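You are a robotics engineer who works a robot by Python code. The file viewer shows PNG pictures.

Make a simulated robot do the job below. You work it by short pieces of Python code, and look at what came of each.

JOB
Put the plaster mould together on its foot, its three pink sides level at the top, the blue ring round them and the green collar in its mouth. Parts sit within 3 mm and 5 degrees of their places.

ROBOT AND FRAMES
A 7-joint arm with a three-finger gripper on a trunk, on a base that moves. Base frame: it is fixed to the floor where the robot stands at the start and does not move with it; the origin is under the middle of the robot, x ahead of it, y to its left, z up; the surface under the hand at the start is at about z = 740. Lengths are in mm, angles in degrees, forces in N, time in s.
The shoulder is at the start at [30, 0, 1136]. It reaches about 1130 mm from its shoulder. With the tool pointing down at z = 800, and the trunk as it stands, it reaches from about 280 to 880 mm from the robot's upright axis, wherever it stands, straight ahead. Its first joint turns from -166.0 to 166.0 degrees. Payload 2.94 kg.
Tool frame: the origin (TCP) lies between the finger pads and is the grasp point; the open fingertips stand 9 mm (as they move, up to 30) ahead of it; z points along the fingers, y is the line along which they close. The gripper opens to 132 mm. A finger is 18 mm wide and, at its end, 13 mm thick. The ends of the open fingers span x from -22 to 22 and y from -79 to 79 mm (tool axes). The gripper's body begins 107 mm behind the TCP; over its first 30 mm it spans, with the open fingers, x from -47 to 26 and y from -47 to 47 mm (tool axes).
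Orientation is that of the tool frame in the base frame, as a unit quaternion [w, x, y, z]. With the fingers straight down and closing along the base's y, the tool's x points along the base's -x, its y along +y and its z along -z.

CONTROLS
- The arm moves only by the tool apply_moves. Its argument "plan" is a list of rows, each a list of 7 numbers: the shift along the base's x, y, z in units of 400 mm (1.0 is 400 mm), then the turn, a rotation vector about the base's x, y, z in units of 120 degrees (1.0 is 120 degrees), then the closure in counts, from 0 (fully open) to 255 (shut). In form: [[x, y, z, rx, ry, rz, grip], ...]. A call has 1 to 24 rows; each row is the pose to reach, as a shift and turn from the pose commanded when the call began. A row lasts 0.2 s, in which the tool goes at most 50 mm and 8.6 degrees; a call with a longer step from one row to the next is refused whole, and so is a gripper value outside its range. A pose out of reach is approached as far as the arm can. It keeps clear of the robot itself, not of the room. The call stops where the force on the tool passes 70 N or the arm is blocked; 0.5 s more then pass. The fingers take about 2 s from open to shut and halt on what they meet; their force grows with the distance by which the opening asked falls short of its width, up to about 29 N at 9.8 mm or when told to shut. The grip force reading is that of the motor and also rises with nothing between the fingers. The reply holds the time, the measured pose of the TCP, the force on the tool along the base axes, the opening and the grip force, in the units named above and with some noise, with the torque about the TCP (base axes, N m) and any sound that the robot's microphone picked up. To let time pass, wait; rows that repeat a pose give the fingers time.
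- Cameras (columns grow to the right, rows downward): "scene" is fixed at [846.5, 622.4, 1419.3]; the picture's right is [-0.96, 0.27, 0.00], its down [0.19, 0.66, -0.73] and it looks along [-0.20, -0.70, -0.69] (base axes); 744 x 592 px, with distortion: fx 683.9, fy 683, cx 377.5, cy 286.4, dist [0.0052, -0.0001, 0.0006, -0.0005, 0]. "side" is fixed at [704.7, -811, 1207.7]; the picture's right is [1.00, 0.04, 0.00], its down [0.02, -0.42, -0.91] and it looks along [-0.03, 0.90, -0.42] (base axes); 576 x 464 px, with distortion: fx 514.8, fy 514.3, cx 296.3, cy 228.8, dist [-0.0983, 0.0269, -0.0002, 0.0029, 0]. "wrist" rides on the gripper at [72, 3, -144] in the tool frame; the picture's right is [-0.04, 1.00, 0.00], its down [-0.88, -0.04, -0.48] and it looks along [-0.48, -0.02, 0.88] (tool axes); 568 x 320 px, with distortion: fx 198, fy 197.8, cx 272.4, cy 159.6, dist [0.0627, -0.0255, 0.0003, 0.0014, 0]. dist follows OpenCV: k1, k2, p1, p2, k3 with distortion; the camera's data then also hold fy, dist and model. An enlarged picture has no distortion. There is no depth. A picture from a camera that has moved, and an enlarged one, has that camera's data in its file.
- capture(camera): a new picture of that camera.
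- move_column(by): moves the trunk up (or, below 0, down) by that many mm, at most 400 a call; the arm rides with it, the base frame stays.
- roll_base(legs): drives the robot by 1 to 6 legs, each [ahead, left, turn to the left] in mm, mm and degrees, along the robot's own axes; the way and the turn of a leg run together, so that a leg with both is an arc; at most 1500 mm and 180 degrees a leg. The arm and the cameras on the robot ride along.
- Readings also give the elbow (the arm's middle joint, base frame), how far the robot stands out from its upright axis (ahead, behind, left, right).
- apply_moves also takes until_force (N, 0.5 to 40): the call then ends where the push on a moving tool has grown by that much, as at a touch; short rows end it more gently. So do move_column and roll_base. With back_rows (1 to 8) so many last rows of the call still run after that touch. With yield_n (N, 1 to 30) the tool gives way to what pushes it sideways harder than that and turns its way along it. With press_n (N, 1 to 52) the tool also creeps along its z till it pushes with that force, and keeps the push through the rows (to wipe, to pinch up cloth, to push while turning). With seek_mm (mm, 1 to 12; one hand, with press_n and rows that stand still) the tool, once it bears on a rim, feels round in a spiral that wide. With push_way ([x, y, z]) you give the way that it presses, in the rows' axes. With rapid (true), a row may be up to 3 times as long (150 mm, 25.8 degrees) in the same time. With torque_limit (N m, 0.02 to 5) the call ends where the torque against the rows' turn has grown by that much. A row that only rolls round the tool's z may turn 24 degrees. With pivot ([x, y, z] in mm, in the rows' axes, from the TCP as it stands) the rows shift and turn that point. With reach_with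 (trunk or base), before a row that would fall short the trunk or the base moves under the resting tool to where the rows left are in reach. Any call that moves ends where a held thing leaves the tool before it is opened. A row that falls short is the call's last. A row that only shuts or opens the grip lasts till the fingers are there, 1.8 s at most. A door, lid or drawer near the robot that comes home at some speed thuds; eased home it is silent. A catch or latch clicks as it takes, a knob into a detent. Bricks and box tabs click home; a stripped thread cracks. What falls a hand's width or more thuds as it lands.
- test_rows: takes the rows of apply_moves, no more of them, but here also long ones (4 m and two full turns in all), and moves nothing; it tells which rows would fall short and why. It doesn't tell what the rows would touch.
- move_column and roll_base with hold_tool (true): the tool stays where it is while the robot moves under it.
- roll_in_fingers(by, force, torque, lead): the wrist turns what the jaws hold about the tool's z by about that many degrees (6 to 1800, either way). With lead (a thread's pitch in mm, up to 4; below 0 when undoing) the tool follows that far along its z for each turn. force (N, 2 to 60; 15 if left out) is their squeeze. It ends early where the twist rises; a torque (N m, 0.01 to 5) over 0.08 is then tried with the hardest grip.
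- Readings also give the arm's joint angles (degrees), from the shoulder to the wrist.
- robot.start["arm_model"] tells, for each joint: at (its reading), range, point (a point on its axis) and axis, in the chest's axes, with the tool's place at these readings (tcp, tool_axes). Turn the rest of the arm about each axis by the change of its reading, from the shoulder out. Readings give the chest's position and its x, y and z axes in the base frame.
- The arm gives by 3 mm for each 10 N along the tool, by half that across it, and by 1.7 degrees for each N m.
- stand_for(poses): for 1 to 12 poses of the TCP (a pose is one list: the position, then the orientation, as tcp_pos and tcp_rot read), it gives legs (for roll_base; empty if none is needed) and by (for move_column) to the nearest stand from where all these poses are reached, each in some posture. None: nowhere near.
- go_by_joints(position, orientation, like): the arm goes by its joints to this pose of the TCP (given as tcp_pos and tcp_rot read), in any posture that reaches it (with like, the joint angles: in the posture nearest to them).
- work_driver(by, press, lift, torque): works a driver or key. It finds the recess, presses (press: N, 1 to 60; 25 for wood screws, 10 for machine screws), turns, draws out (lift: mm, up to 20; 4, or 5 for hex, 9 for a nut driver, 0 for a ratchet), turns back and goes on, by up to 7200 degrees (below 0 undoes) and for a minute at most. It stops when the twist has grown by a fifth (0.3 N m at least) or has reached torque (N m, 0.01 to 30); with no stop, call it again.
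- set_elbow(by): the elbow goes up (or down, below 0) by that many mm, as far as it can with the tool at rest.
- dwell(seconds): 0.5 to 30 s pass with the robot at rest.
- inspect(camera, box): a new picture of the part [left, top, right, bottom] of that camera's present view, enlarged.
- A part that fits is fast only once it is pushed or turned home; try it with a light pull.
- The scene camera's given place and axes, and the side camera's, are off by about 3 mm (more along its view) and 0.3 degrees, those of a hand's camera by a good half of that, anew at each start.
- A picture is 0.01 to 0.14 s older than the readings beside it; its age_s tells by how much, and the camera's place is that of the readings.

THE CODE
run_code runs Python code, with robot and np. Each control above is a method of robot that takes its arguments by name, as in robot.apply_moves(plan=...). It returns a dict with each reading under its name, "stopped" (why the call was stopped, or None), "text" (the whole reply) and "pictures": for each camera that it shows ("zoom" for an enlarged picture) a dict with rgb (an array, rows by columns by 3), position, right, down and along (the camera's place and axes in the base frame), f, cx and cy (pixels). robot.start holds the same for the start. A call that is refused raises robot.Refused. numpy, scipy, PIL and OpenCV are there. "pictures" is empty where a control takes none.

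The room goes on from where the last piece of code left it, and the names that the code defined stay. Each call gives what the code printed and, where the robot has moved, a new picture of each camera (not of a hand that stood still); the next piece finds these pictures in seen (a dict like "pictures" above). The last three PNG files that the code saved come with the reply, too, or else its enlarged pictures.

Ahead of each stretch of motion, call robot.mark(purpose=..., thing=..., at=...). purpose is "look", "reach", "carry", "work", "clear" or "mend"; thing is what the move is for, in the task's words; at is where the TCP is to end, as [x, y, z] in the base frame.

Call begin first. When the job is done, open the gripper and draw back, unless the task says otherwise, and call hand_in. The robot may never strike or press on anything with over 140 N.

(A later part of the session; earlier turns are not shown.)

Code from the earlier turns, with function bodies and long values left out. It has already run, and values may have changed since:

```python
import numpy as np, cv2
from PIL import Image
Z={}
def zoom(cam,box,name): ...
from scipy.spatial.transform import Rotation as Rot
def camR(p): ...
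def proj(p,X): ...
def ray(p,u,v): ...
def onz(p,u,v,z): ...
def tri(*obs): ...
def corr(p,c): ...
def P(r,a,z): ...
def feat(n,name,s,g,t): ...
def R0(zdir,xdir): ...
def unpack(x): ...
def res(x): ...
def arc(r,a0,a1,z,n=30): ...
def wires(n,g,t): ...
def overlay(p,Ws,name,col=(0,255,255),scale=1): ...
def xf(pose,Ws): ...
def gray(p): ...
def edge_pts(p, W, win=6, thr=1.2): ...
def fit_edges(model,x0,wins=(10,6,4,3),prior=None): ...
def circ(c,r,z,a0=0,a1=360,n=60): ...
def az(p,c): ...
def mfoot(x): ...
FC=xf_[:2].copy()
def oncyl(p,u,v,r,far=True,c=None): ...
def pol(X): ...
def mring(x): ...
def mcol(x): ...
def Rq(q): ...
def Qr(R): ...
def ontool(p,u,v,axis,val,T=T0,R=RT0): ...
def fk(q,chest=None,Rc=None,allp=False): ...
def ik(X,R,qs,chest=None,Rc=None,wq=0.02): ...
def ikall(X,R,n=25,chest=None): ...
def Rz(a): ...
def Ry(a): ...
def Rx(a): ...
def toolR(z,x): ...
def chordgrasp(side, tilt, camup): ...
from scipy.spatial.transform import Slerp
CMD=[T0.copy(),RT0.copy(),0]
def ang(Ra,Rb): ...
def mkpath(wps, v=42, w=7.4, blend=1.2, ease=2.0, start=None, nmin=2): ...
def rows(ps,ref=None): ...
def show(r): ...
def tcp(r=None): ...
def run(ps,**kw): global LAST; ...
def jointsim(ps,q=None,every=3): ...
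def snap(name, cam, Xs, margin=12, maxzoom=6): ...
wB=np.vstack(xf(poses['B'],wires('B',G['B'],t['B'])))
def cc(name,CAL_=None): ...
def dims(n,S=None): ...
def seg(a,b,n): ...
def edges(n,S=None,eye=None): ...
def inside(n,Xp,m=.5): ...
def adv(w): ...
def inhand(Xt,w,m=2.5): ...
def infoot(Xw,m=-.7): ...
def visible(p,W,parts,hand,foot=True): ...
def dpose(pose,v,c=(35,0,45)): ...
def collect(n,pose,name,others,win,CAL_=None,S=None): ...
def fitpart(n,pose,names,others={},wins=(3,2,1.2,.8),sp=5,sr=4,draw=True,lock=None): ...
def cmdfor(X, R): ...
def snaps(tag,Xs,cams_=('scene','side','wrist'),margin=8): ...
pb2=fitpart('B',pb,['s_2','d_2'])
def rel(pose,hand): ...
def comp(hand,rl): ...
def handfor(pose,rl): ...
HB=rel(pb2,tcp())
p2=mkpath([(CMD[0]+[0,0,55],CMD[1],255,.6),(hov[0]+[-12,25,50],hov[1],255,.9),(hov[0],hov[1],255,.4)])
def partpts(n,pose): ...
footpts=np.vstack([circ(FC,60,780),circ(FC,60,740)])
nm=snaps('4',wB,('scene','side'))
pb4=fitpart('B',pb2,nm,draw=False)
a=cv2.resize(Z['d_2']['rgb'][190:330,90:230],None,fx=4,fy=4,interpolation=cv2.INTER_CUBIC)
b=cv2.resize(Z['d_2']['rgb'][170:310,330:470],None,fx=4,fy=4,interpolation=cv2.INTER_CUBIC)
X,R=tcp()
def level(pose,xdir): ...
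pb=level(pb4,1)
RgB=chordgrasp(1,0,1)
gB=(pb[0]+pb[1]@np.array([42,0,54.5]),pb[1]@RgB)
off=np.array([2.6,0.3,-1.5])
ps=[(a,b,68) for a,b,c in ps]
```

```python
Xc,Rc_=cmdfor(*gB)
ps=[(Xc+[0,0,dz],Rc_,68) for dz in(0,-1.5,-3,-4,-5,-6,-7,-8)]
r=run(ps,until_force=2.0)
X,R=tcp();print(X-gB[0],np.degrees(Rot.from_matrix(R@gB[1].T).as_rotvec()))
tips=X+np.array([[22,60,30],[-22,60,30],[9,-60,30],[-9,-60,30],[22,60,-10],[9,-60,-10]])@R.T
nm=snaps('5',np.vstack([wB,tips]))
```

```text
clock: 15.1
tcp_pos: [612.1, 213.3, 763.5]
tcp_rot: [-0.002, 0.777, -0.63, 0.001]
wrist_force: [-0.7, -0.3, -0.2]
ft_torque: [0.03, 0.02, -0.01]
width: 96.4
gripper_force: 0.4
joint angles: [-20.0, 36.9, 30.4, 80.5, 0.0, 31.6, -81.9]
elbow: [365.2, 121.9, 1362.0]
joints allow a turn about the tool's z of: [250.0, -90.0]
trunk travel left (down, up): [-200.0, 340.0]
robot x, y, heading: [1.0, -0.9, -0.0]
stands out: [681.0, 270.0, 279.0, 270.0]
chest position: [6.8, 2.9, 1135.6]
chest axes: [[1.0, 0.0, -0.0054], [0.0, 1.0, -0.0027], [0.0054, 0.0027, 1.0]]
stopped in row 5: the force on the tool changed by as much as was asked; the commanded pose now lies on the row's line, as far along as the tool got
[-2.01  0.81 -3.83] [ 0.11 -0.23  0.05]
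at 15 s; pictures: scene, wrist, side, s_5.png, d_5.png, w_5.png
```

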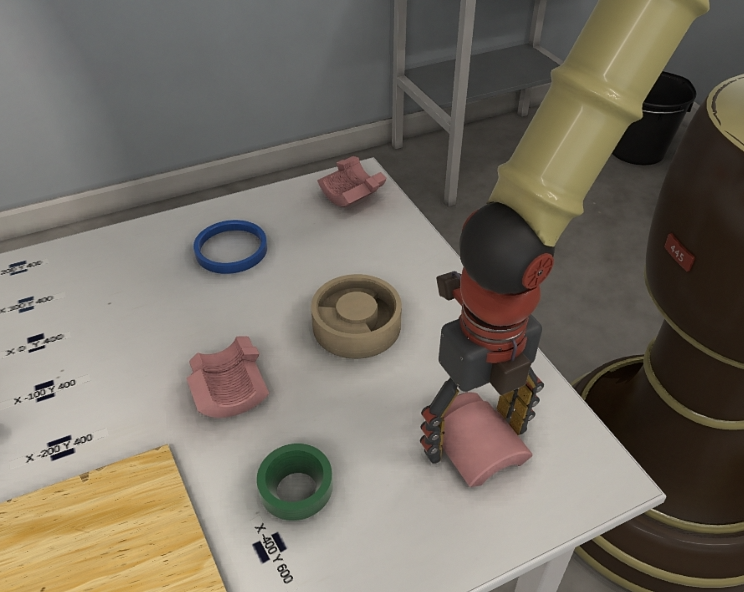

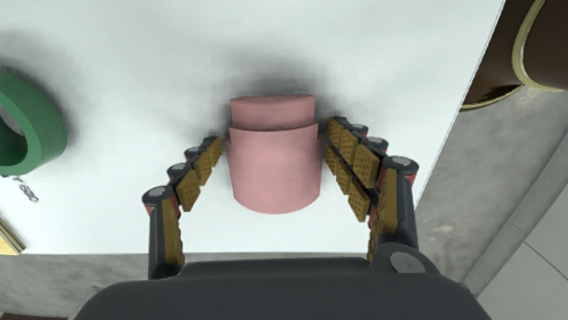

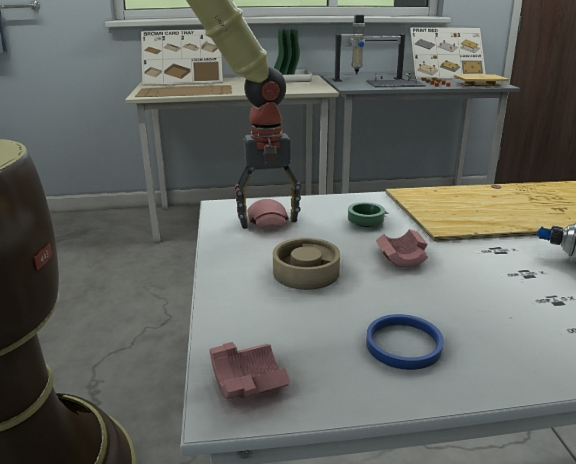

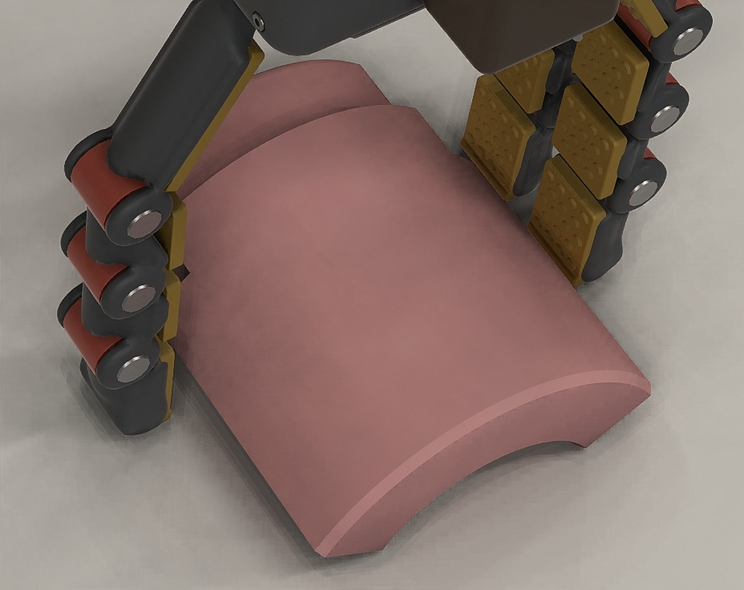

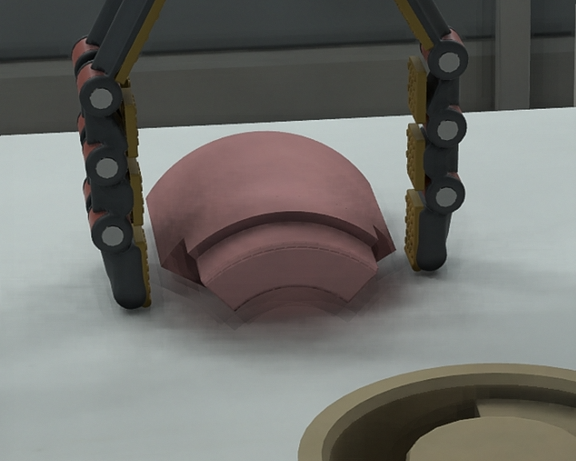

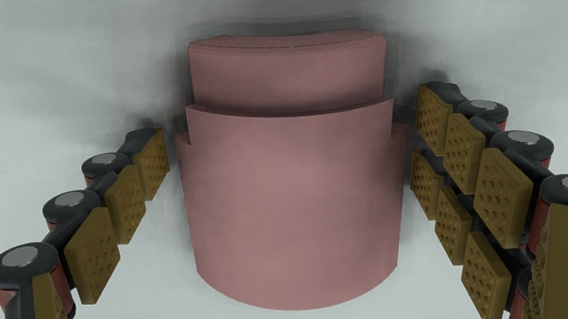

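```python
robot.mark(purpose='mend',thing='longest pink side',at=[613.5,213.0,776.0])
X1=CMD[0]+[0.8,0,2.0]
r=run([(X1,CMD[1],68),(X1,CMD[1],255)])
print(r['text'])
nm=snaps('6',np.vstack([wB,tips]),('side',))
r=run([(X1+[0,0,dz],CMD[1],255) for dz in(1,3,6,9,10,10,10)])
nm=snaps('7',np.vstack([wB,tips+[0,0,10]]),('side','wrist'))
```

```text
{'stopped': None, 'clock': 16.6, 'tcp_pos': [614.0, 213.4, 765.6], 'wrist_force': [1.0, -0.5, 1.4], 'ft_torque': [-0.07, 0.12, 0.05], 'width': 85.5, 'gripper_force': 28.1, 'joint angles': [-20.0, 37.0, 30.1, 80.2, -0.1, 32.2, -82.0]}
off cmd [1.1 0.1 0.1] [-0.25  0.06  0.09]
clock: 16.6
tcp_pos: [614.0, 213.4, 765.6]
tcp_rot: [0.0, 0.777, -0.629, 0.002]
wrist_force: [1.0, -0.5, 1.4]
ft_torque: [-0.07, 0.12, 0.05]
width: 85.5
gripper_force: 28.1
joint angles: [-20.0, 37.0, 30.1, 80.2, -0.1, 32.2, -82.0]
elbow: [365.3, 121.2, 1365.5]
joints allow a turn about the tool's z of: [250.0, -90.0]
trunk travel left (down, up): [-200.0, 340.0]
robot x, y, heading: [1.0, -0.9, -0.0]
stands out: [677.0, 270.0, 279.0, 270.0]
chest position: [6.7, 2.8, 1135.6]
chest axes: [[1.0, 0.0, -0.0053], [0.0, 1.0, -0.0027], [0.0053, 0.0027, 1.0]]
{'stopped': None, 'clock': 18.1, 'tcp_pos': [612.7, 212.1, 775.1], 'wrist_force': [0.1, -0.3, -1.9], 'ft_torque': [-0.05, -0.02, 0.01], 'width': 85.5, 'gripper_force': 28.6, 'joint angles': [-20.0, 35.9, 30.0, 81.0, -0.1, 32.6, -81.8]}
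off cmd [-0.2 -1.2 -0.4] [-0.07 -0.09  0.09]
at 18 s; pictures: scene, wrist, side, d_6.png, d_7.png, w_7.png
```

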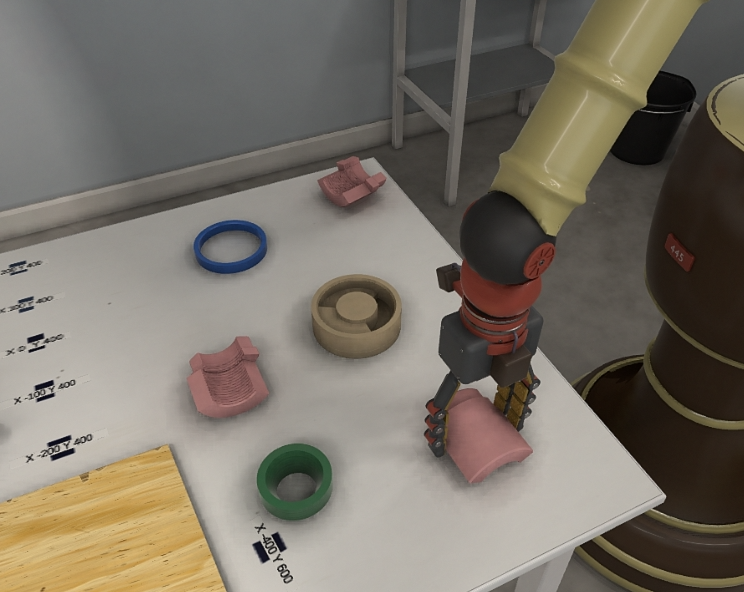

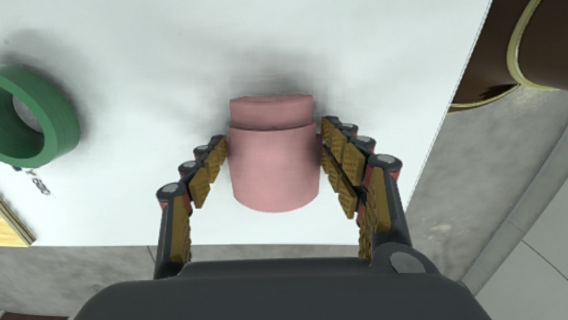

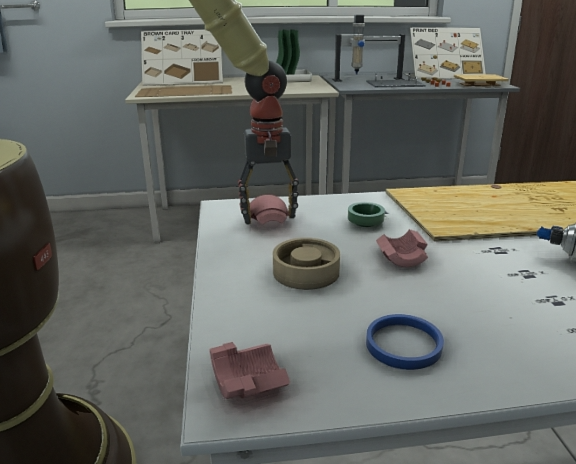

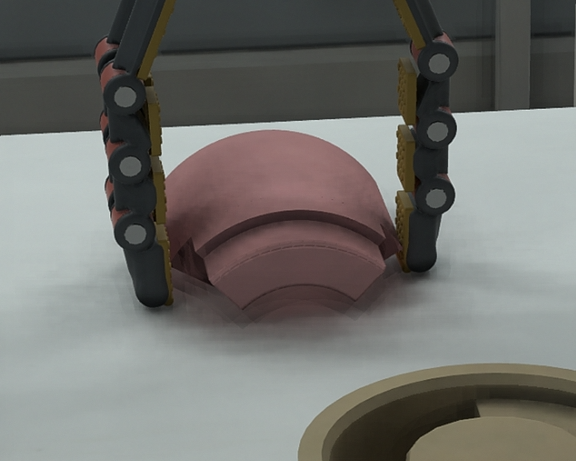

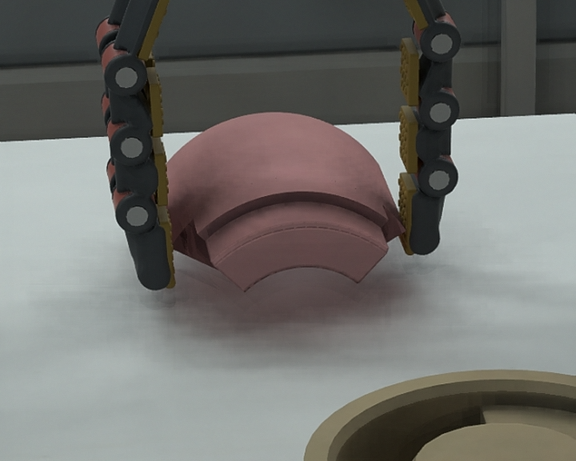

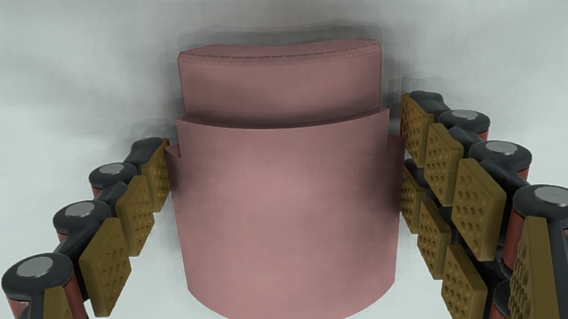

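```python
nm=snaps('7',np.vstack([wB,tips+[0,0,10]]))
pb7=fitpart('B',(pb[0]+[0,0,9],pb[1]),nm[:2],draw=False);HB=rel(pb7,tcp());print('tcp in part',-HB[1].T@HB[0],np.degrees(Rot.from_matrix(HB[1]@RgB).as_rotvec()))
LAST=robot.dwell(seconds=1.5);show(LAST)
nm=snaps('8',np.vstack([wB,tips+[0,0,10]]))
pb8=fitpart('B',pb7,nm[:2],draw=False);HB=rel(pb8,tcp());print('tcp in part',-HB[1].T@HB[0],np.degrees(Rot.from_matrix(HB[1]@RgB).as_rotvec()))
Image.fromarray(np.abs(Z['w_8']['rgb'].astype(int)-Z['w_7']['rgb']).clip(0,60).astype(np.uint8)*4).save('o1.png')
```

```text
B ['s_7', 'd_7'] n {'s_7': 70, 'd_7': 86} med 0.42 shift [-0.6   0.95  0.53  0.17  0.26  0.02] sd [0.07 0.07 0.06 0.1  0.15 0.07]
tcp in part [40.27  1.09 55.62] [-0.54 -0.25  0.12]
{'stopped': None, 'clock': 19.6, 'tcp_pos': [612.7, 212.0, 775.1], 'wrist_force': [0.8, 0.6, -1.6], 'ft_torque': [-0.03, -0.03, -0.02], 'width': 85.5, 'gripper_force': 28.2, 'joint angles': [-20.0, 35.8, 30.0, 81.0, -0.1, 32.5, -81.8]}
B ['s_8', 'd_8'] n {'s_8': 70, 'd_8': 86} med 0.42 shift [ 0.06 -0.    0.    0.   -0.01  0.  ] sd [0.07 0.07 0.06 0.1  0.15 0.07]
tcp in part [40.27  1.17 55.71] [-0.53 -0.25  0.12]
at 20 s; pictures: scene, wrist, side, d_8.png, w_8.png, o1.png
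```

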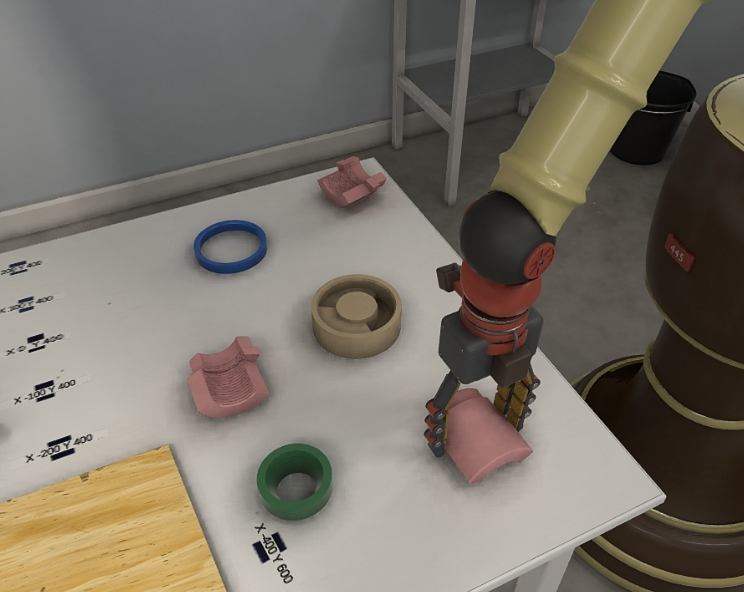

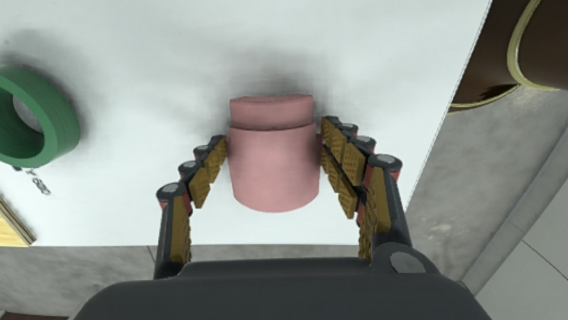

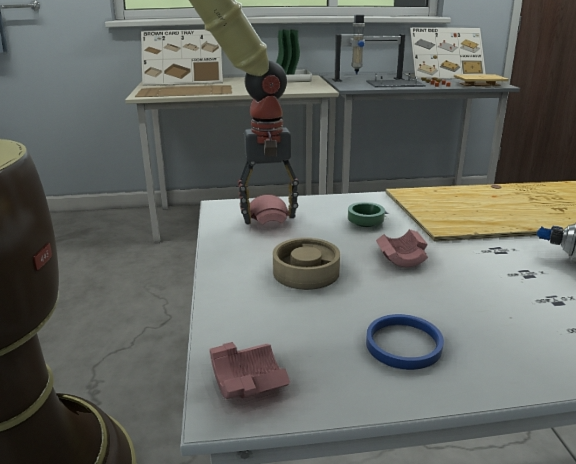

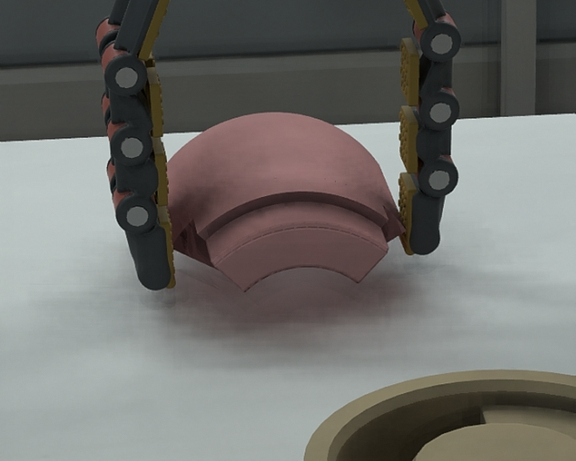

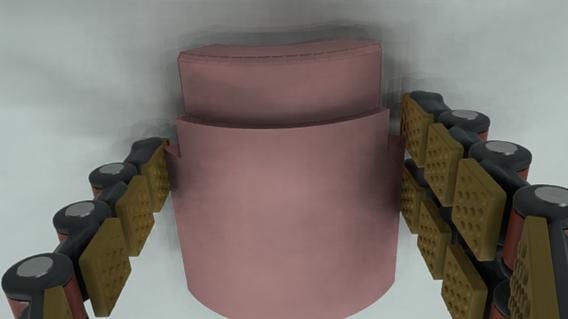

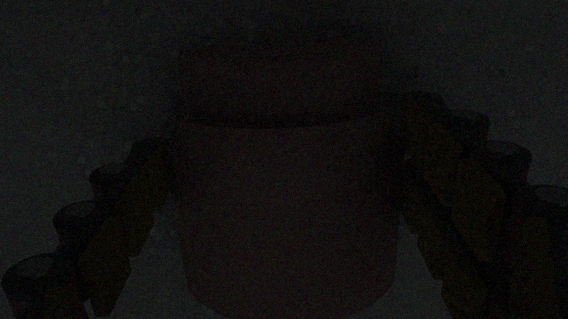

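```python
hov=handfor((np.r_[FC,787],Rz(161.5)),HB);print(hov[0])
def sl(Ra,Rb,f): return Slerp([0,1],Rot.from_matrix([Ra,Rb]))(f).as_matrix()
p2=mkpath([(CMD[0]+[1,-8,25],sl(CMD[1],hov[1],.06),255,.4),(np.array([630,110,845.]),sl(CMD[1],hov[1],.6),255,1),(hov[0]+[-6,18,16],hov[1],255,1),(hov[0],hov[1],255,.4)],w=6,v=40,blend=1.3)
print(len(p2));q=jointsim(p2,None,4);print(robot.test_rows(plan=rows(p2[:24]))['text'])
def clearance(n,ps,H):
    for X,R,g in ps:
        W=partpts(n,comp((X,R),H));rr=np.hypot(*(W[:,:2]-FC).T);d=np.hypot(np.maximum(rr-60,0),np.maximum(W[:,2]-780.3,0))
        print(round(W[:,2].min()-740),round(d.min()),end=' | ')
    print()
clearance('B',p2,HB)
```

```text
[659.18   9.66 842.71]
24
0 [613. 213. 777.] [-20.  36.  30.  81.  -0.  33. -82.] dq 0 err 0.0
4 [615. 196. 805.] [-23.  31.  32.  84. -20.  30. -68.] dq 8 err 0.0
8 [622. 157. 823.] [-27.  20.  49.  82. -63.  32. -36.] dq 10 err 0.0
12 [629. 118. 841.] [-29.  12.  64.  79. -96.  44. -15.] dq 7 err 0.0
16 [640.  74. 851.] [ -26.   12.   75.   77. -121.   62.   -5.] dq 6 err 0.0
20 [653.  28. 855.] [ -17.   19.   82.   71. -144.   82.   -4.] dq 5 err 0.0
23 [659.  10. 843.] [ -14.   22.   83.   68. -148.   84.   -4.] dq 0 err 0.0
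every row is in reach
13 124 | 18 122 | 24 120 | 28 115 | 30 108 | 30 101 | 30 94 | 30 87 | 31 82 | 32 79 | 34 78 | 36 72 | 39 68 | 41 66 | 43 58 | 45 43 | 47 27 | 50 14 | 54 14 | 58 18 | 58 18 | 54 14 | 49 9 | 47 7 |
at 20 s; pictures: scene, wrist, side
```

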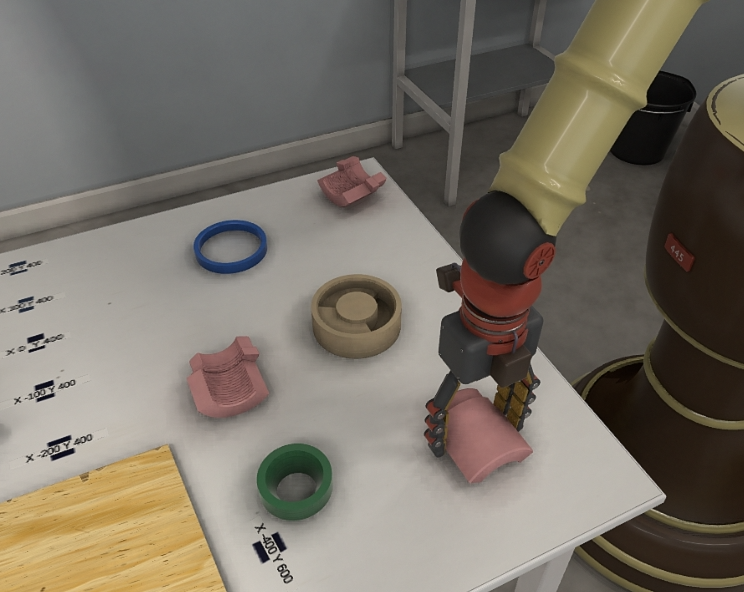

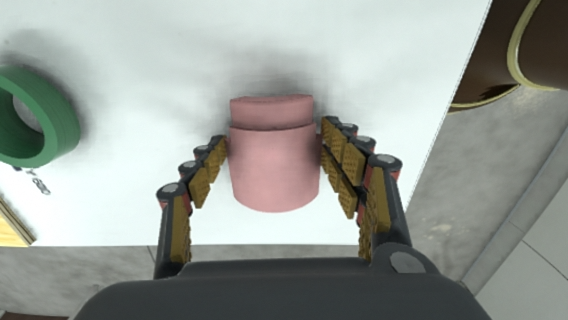

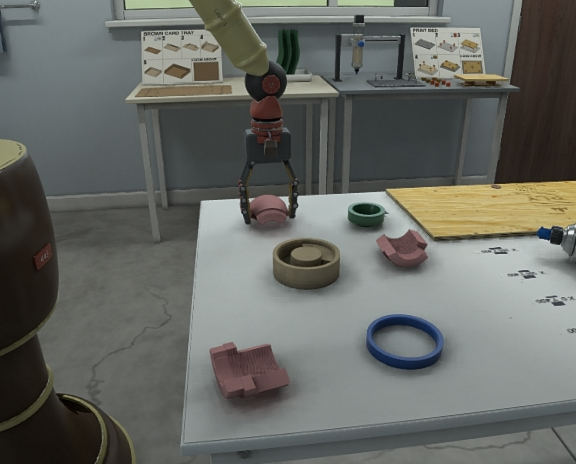

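```python
p2=[(X+[0,0,4*min(1,i/15)],R,g) for i,(X,R,g) in enumerate(p2)]
robot.mark(purpose='carry',thing='longest pink side',at=[float(a) for a in handfor((np.r_[FC,752],Rz(160)),HB)[0]])
r=run(p2)
nm=snaps('9',np.vstack([partpts('B',comp(tcp(),HB)),footpts]))
```

```text
{'stopped': None, 'clock': 24.7, 'tcp_pos': [659.1, 8.5, 845.6], 'wrist_force': [-0.7, 0.4, -2.2], 'ft_torque': [0.03, 0.02, 0.03], 'width': 85.5, 'gripper_force': 28.4, 'joint angles': [-13.6, 22.7, 79.6, 71.6, -148.5, 85.4, -2.9]}
off cmd [-0.08 -1.16 -1.11] [ 0.16 -0.04  0.07]
at 25 s; pictures: scene, wrist, side, s_9.png, d_9.png, w_9.png
```

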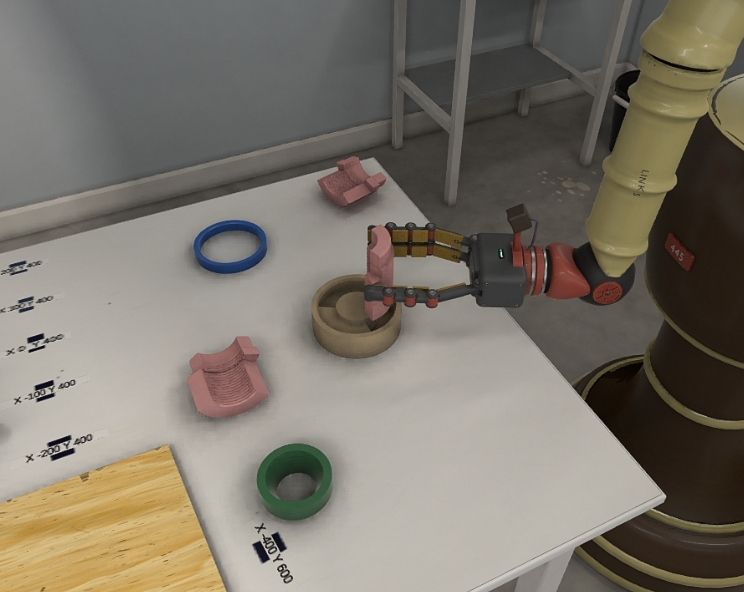

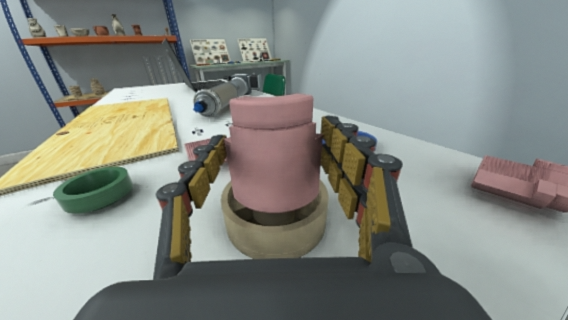

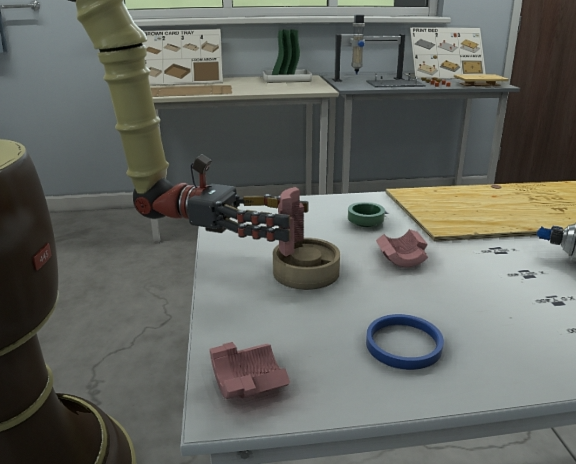

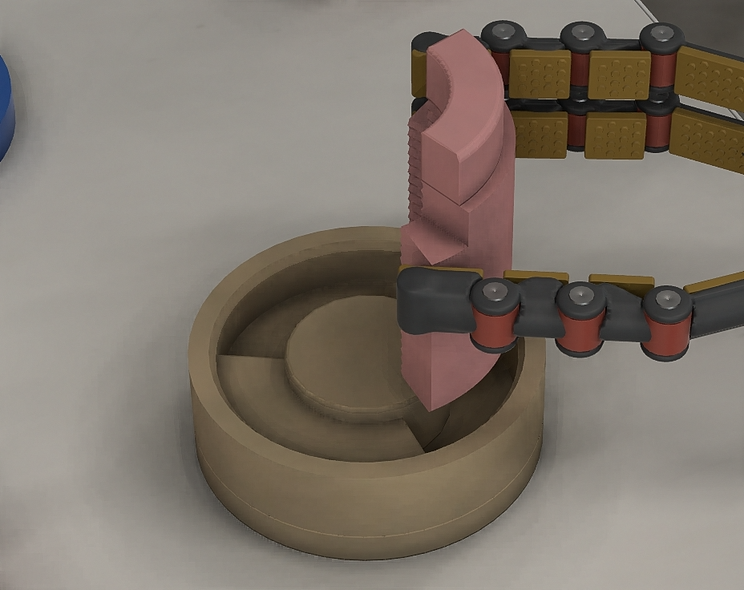

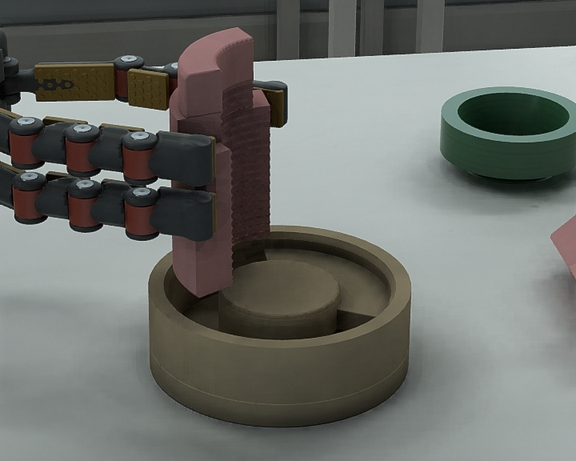

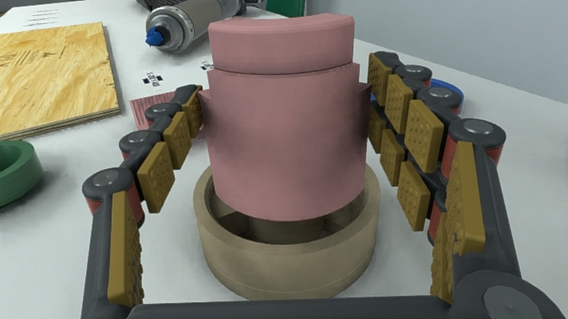

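```python
pb9=fitpart('B',comp(tcp(),HB),nm[:2]);HB=rel(pb9,tcp());print('tcp in part',-HB[1].T@HB[0],np.degrees(Rot.from_matrix(HB[1]@RgB).as_rotvec()))
def report(pose):
    R=pose[1];print('axis at bottom rel foot',pose[0][:2]-FC,'z',pose[0][2].round(2),'yaw',round(np.degrees(np.arctan2(R[1,0],R[0,0]))%360,2),'lean x,y',np.degrees(R[:2,2]))
report(pb9)
def rad(a,z,r0,r1,n=12): return seg(P(r0,a,z),P(r1,a,z),n)+[*FC,0]
def msteps(x):
    a1,a2,a3,zh,zm,zd=x;s,d,w=cc('s_foot'),cc('d_foot'),cc('w_foot')
    return [(s,rad(a3,zh,29,50)),(s,rad(a1,zh,29,45)),(d,rad(a3,zh,29,46)),(d,rad(a1,zh,44,50,5)),(w,rad(a3,zh,32,50)),(w,rad(a1,zh,32,50)),(s,rad(a2,zm,41,50,6)),(w,rad(a2,zm,29,40,8)),
       (s,circ(FC,50.9,zm,226,290,20)),(s,circ(FC,50.9,zd,180,215,12)),(d,circ(FC,50.9,zh,40,95,15)),(s,seg(P(50.9,a2,zd),P(50.9,a2,zm),5)+[*FC,0])]
xs=fit_edges(msteps,[100,220,340,771,761.5,752],wins=(6,4,3));print(xs)
for k,j in(('s_foot',[0,1,6,8,9,11]),('d_foot',[2,3,10])):
    M=msteps(xs);q=dict(cc(k));q['rgb']=(255*(q['rgb']/255.)**.6).astype(np.uint8);overlay(q,[M[i][1] for i in j],'o_'+k,scale=1.5)
```

```text
B ['s_9', 'd_9'] n {'s_9': 98, 'd_9': 90} med 0.34 shift [ 0.78 -1.79  0.49 -0.37 -0.26  0.55] sd [0.06 0.14 0.08 0.16 0.08 0.11]
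tcp in part [41.51 -0.3  55.25] [ 0.02  0.12 -0.15]
axis at bottom rel foot [ 1.06 -2.72] z 790.61 yaw 162.12 lean x,y [-0.3   0.22]
n 126 med 0.29
[ 99.77 219.65 339.84 772.19 761.99 751.88]
at 25 s; pictures: f_d.png, o_s_foot.png, o_d_foot.png
```

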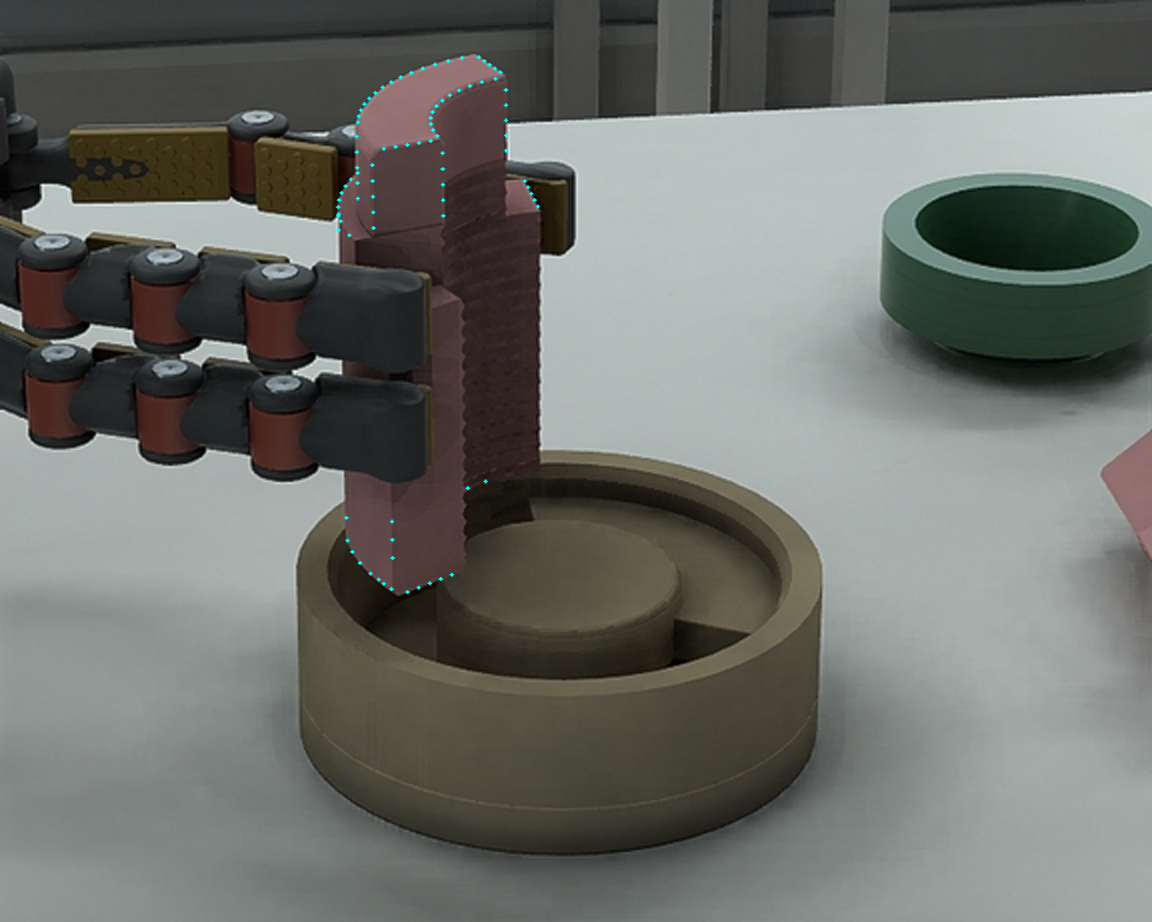

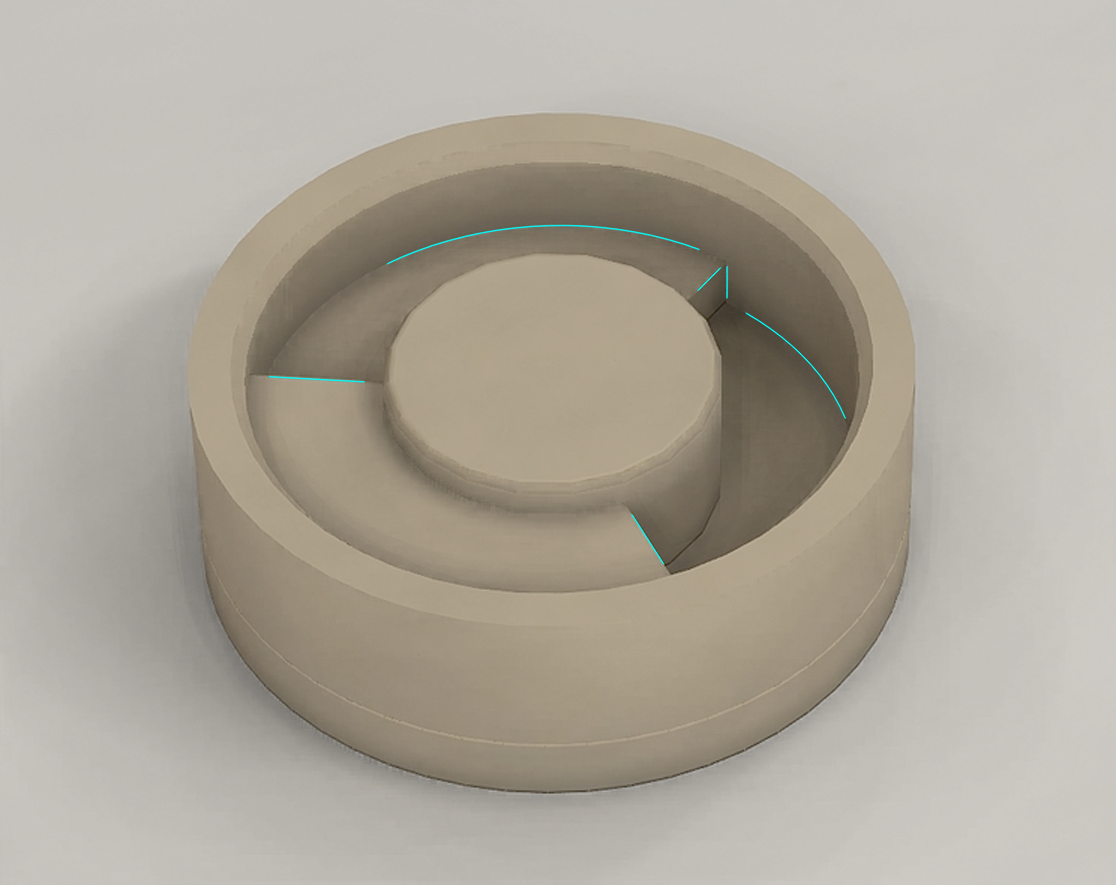

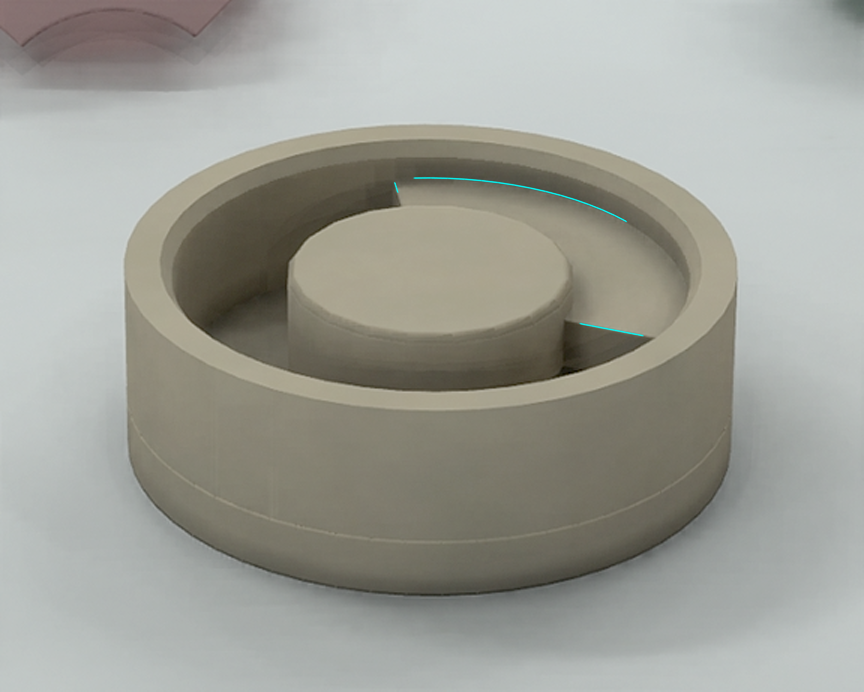

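```python
YAW={'B':159.75,'A':279.75,'C':39.75};FLOOR={'B':752.0,'A':762.0,'C':772.1}
def seat(n,z,out=0,dyaw=0):
    a=np.radians(YAW[n]);return np.r_[FC+out*np.array([np.cos(a),np.sin(a)]),z],Rz(YAW[n]+dyaw)
def partcmd(pose,H,g=255):
    X,R=cmdfor(*handfor(pose,H));return X,R,g
ps=[partcmd(seat('B',z,.5,.9),HB) for z in(787,783,779,775.5)]
r=run(ps,until_force=4)
nm=snaps('10',np.vstack([partpts('B',comp(tcp(),HB)),footpts]),('scene','side'))
pb10=fitpart('B',comp(tcp(),HB),nm[:2]);report(pb10);HB=rel(pb10,tcp())
```

```text
{'stopped': None, 'clock': 26.2, 'tcp_pos': [659.1, 11.8, 832.4], 'wrist_force': [0.2, 0.1, -1.9], 'ft_torque': [-0.02, 0.02, 0.0], 'width': 85.5, 'gripper_force': 28.7, 'joint angles': [-14.9, 25.2, 79.2, 69.8, -145.9, 85.1, -3.1]}
off cmd [ 0.82 -1.56  0.54] [-0.04  0.31  0.48]
B ['s_10', 'd_10'] n {'s_10': 93, 'd_10': 74} med 0.43 shift [-0.49  0.24 -2.35  0.11 -0.05 -0.18] sd [0.07 0.18 0.08 0.19 0.09 0.12]
axis at bottom rel foot [-0.3   0.09] z 774.62 yaw 160.88 lean x,y [0.3  0.09]
at 26 s; pictures: scene, wrist, side, d_10.png, f_s.png, f_d.png
```

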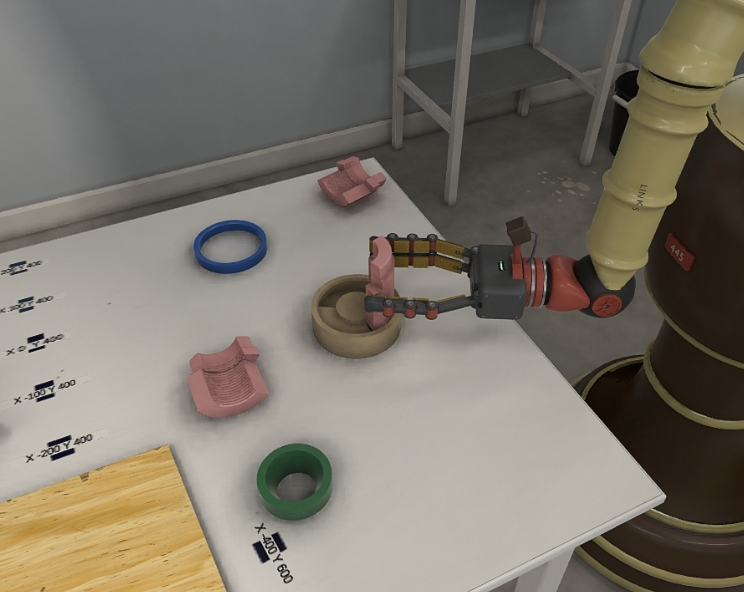

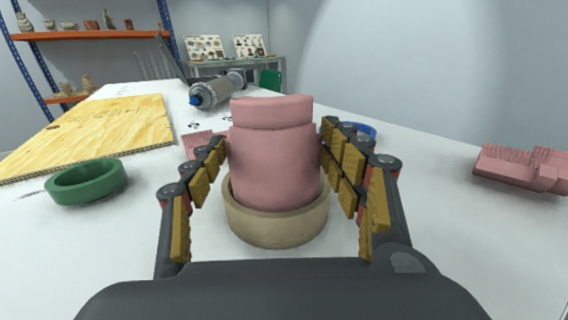

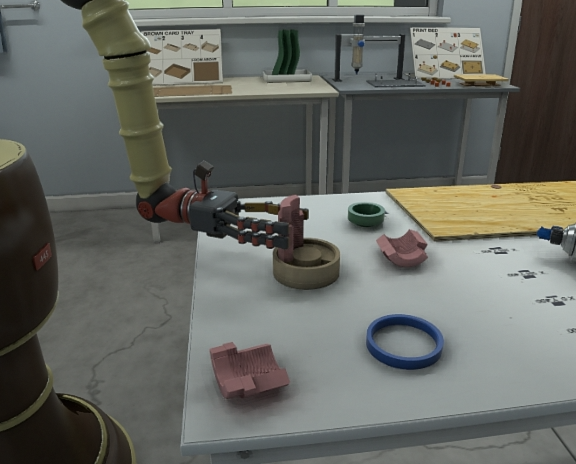

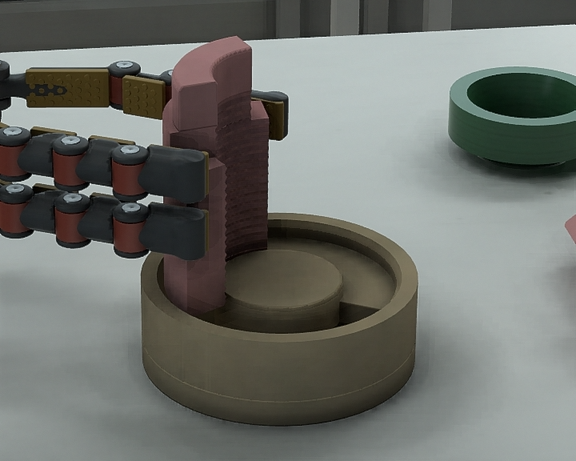

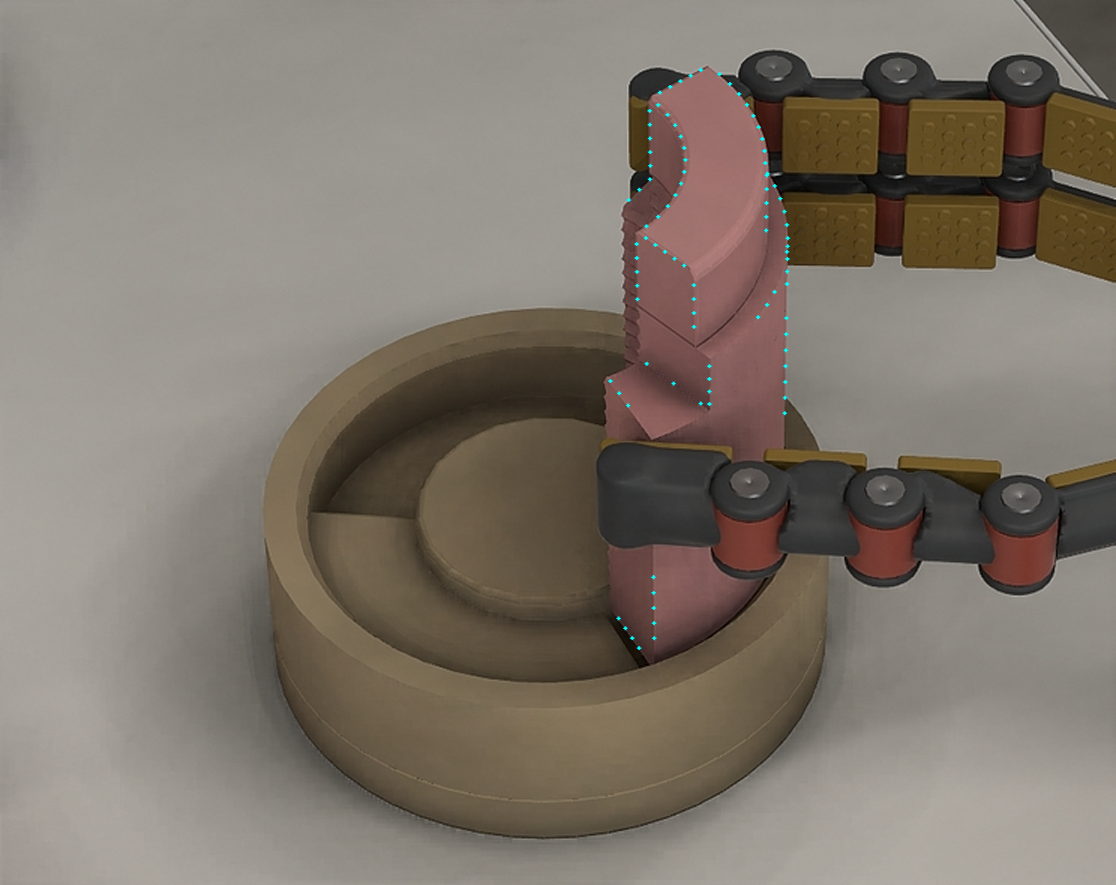

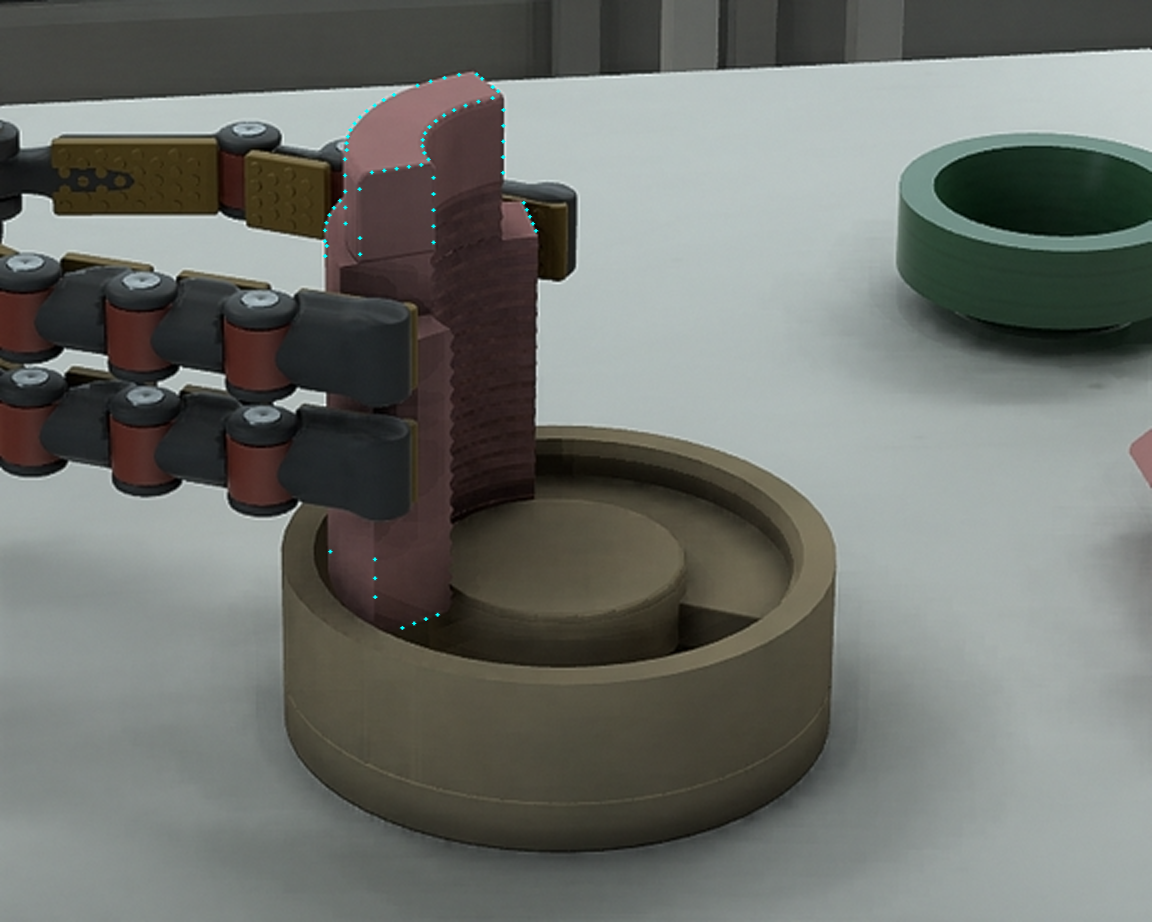

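```python
ps=[partcmd(seat('B',z,.6,dy),HB) for z,dy in((771,1.0),(768,.6),(765.5,0.1),(763.5,-.1),(761,-.1),(758,0),(755,0),(752.5,0),(751,0),(750,0))]
r=run(ps,until_force=4)
nm=snaps('11',np.vstack([partpts('B',comp(tcp(),HB)),footpts]),('scene','side'))
pb11=fitpart('B',comp(tcp(),HB),nm[:2]);report(pb11);HB=rel(pb11,tcp())
```

```text
clock: 27.3
tcp_pos: [659.2, 14.2, 828.5]
tcp_rot: [0.123, 0.695, -0.12, 0.698]
wrist_force: [0.3, -0.5, -2.3]
ft_torque: [-0.02, 0.02, 0.01]
width: 85.5
gripper_force: 28.4
joint angles: [-15.4, 26.3, 79.1, 68.8, -144.7, 85.7, -3.3]
elbow: [324.9, 80.3, 1237.8]
joints allow a turn about the tool's z of: [180.0, -170.0]
trunk travel left (down, up): [-200.0, 340.0]
robot x, y, heading: [1.0, -0.9, -0.0]
stands out: [701.0, 270.0, 277.0, 270.0]
chest position: [4.5, 1.7, 1135.7]
chest axes: [[1.0, 0.0, -0.0047], [0.0, 1.0, -0.0018], [0.0047, 0.0018, 1.0]]
stopped in row 3: the force on the tool changed by as much as was asked; the commanded pose now lies on the row's line, as far along as the tool got
B ['s_11', 'd_11'] n {'s_11': 90, 'd_11': 73} med 0.34 shift [ 0.19 -1.42  0.95 -0.03  0.24  0.06] sd [0.07 0.18 0.08 0.19 0.09 0.12]
axis at bottom rel foot [0.23 0.25] z 772.02 yaw 160.11 lean x,y [-0.08  0.39]
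at 27 s; pictures: scene, wrist, side, d_11.png, f_s.png, f_d.png
```

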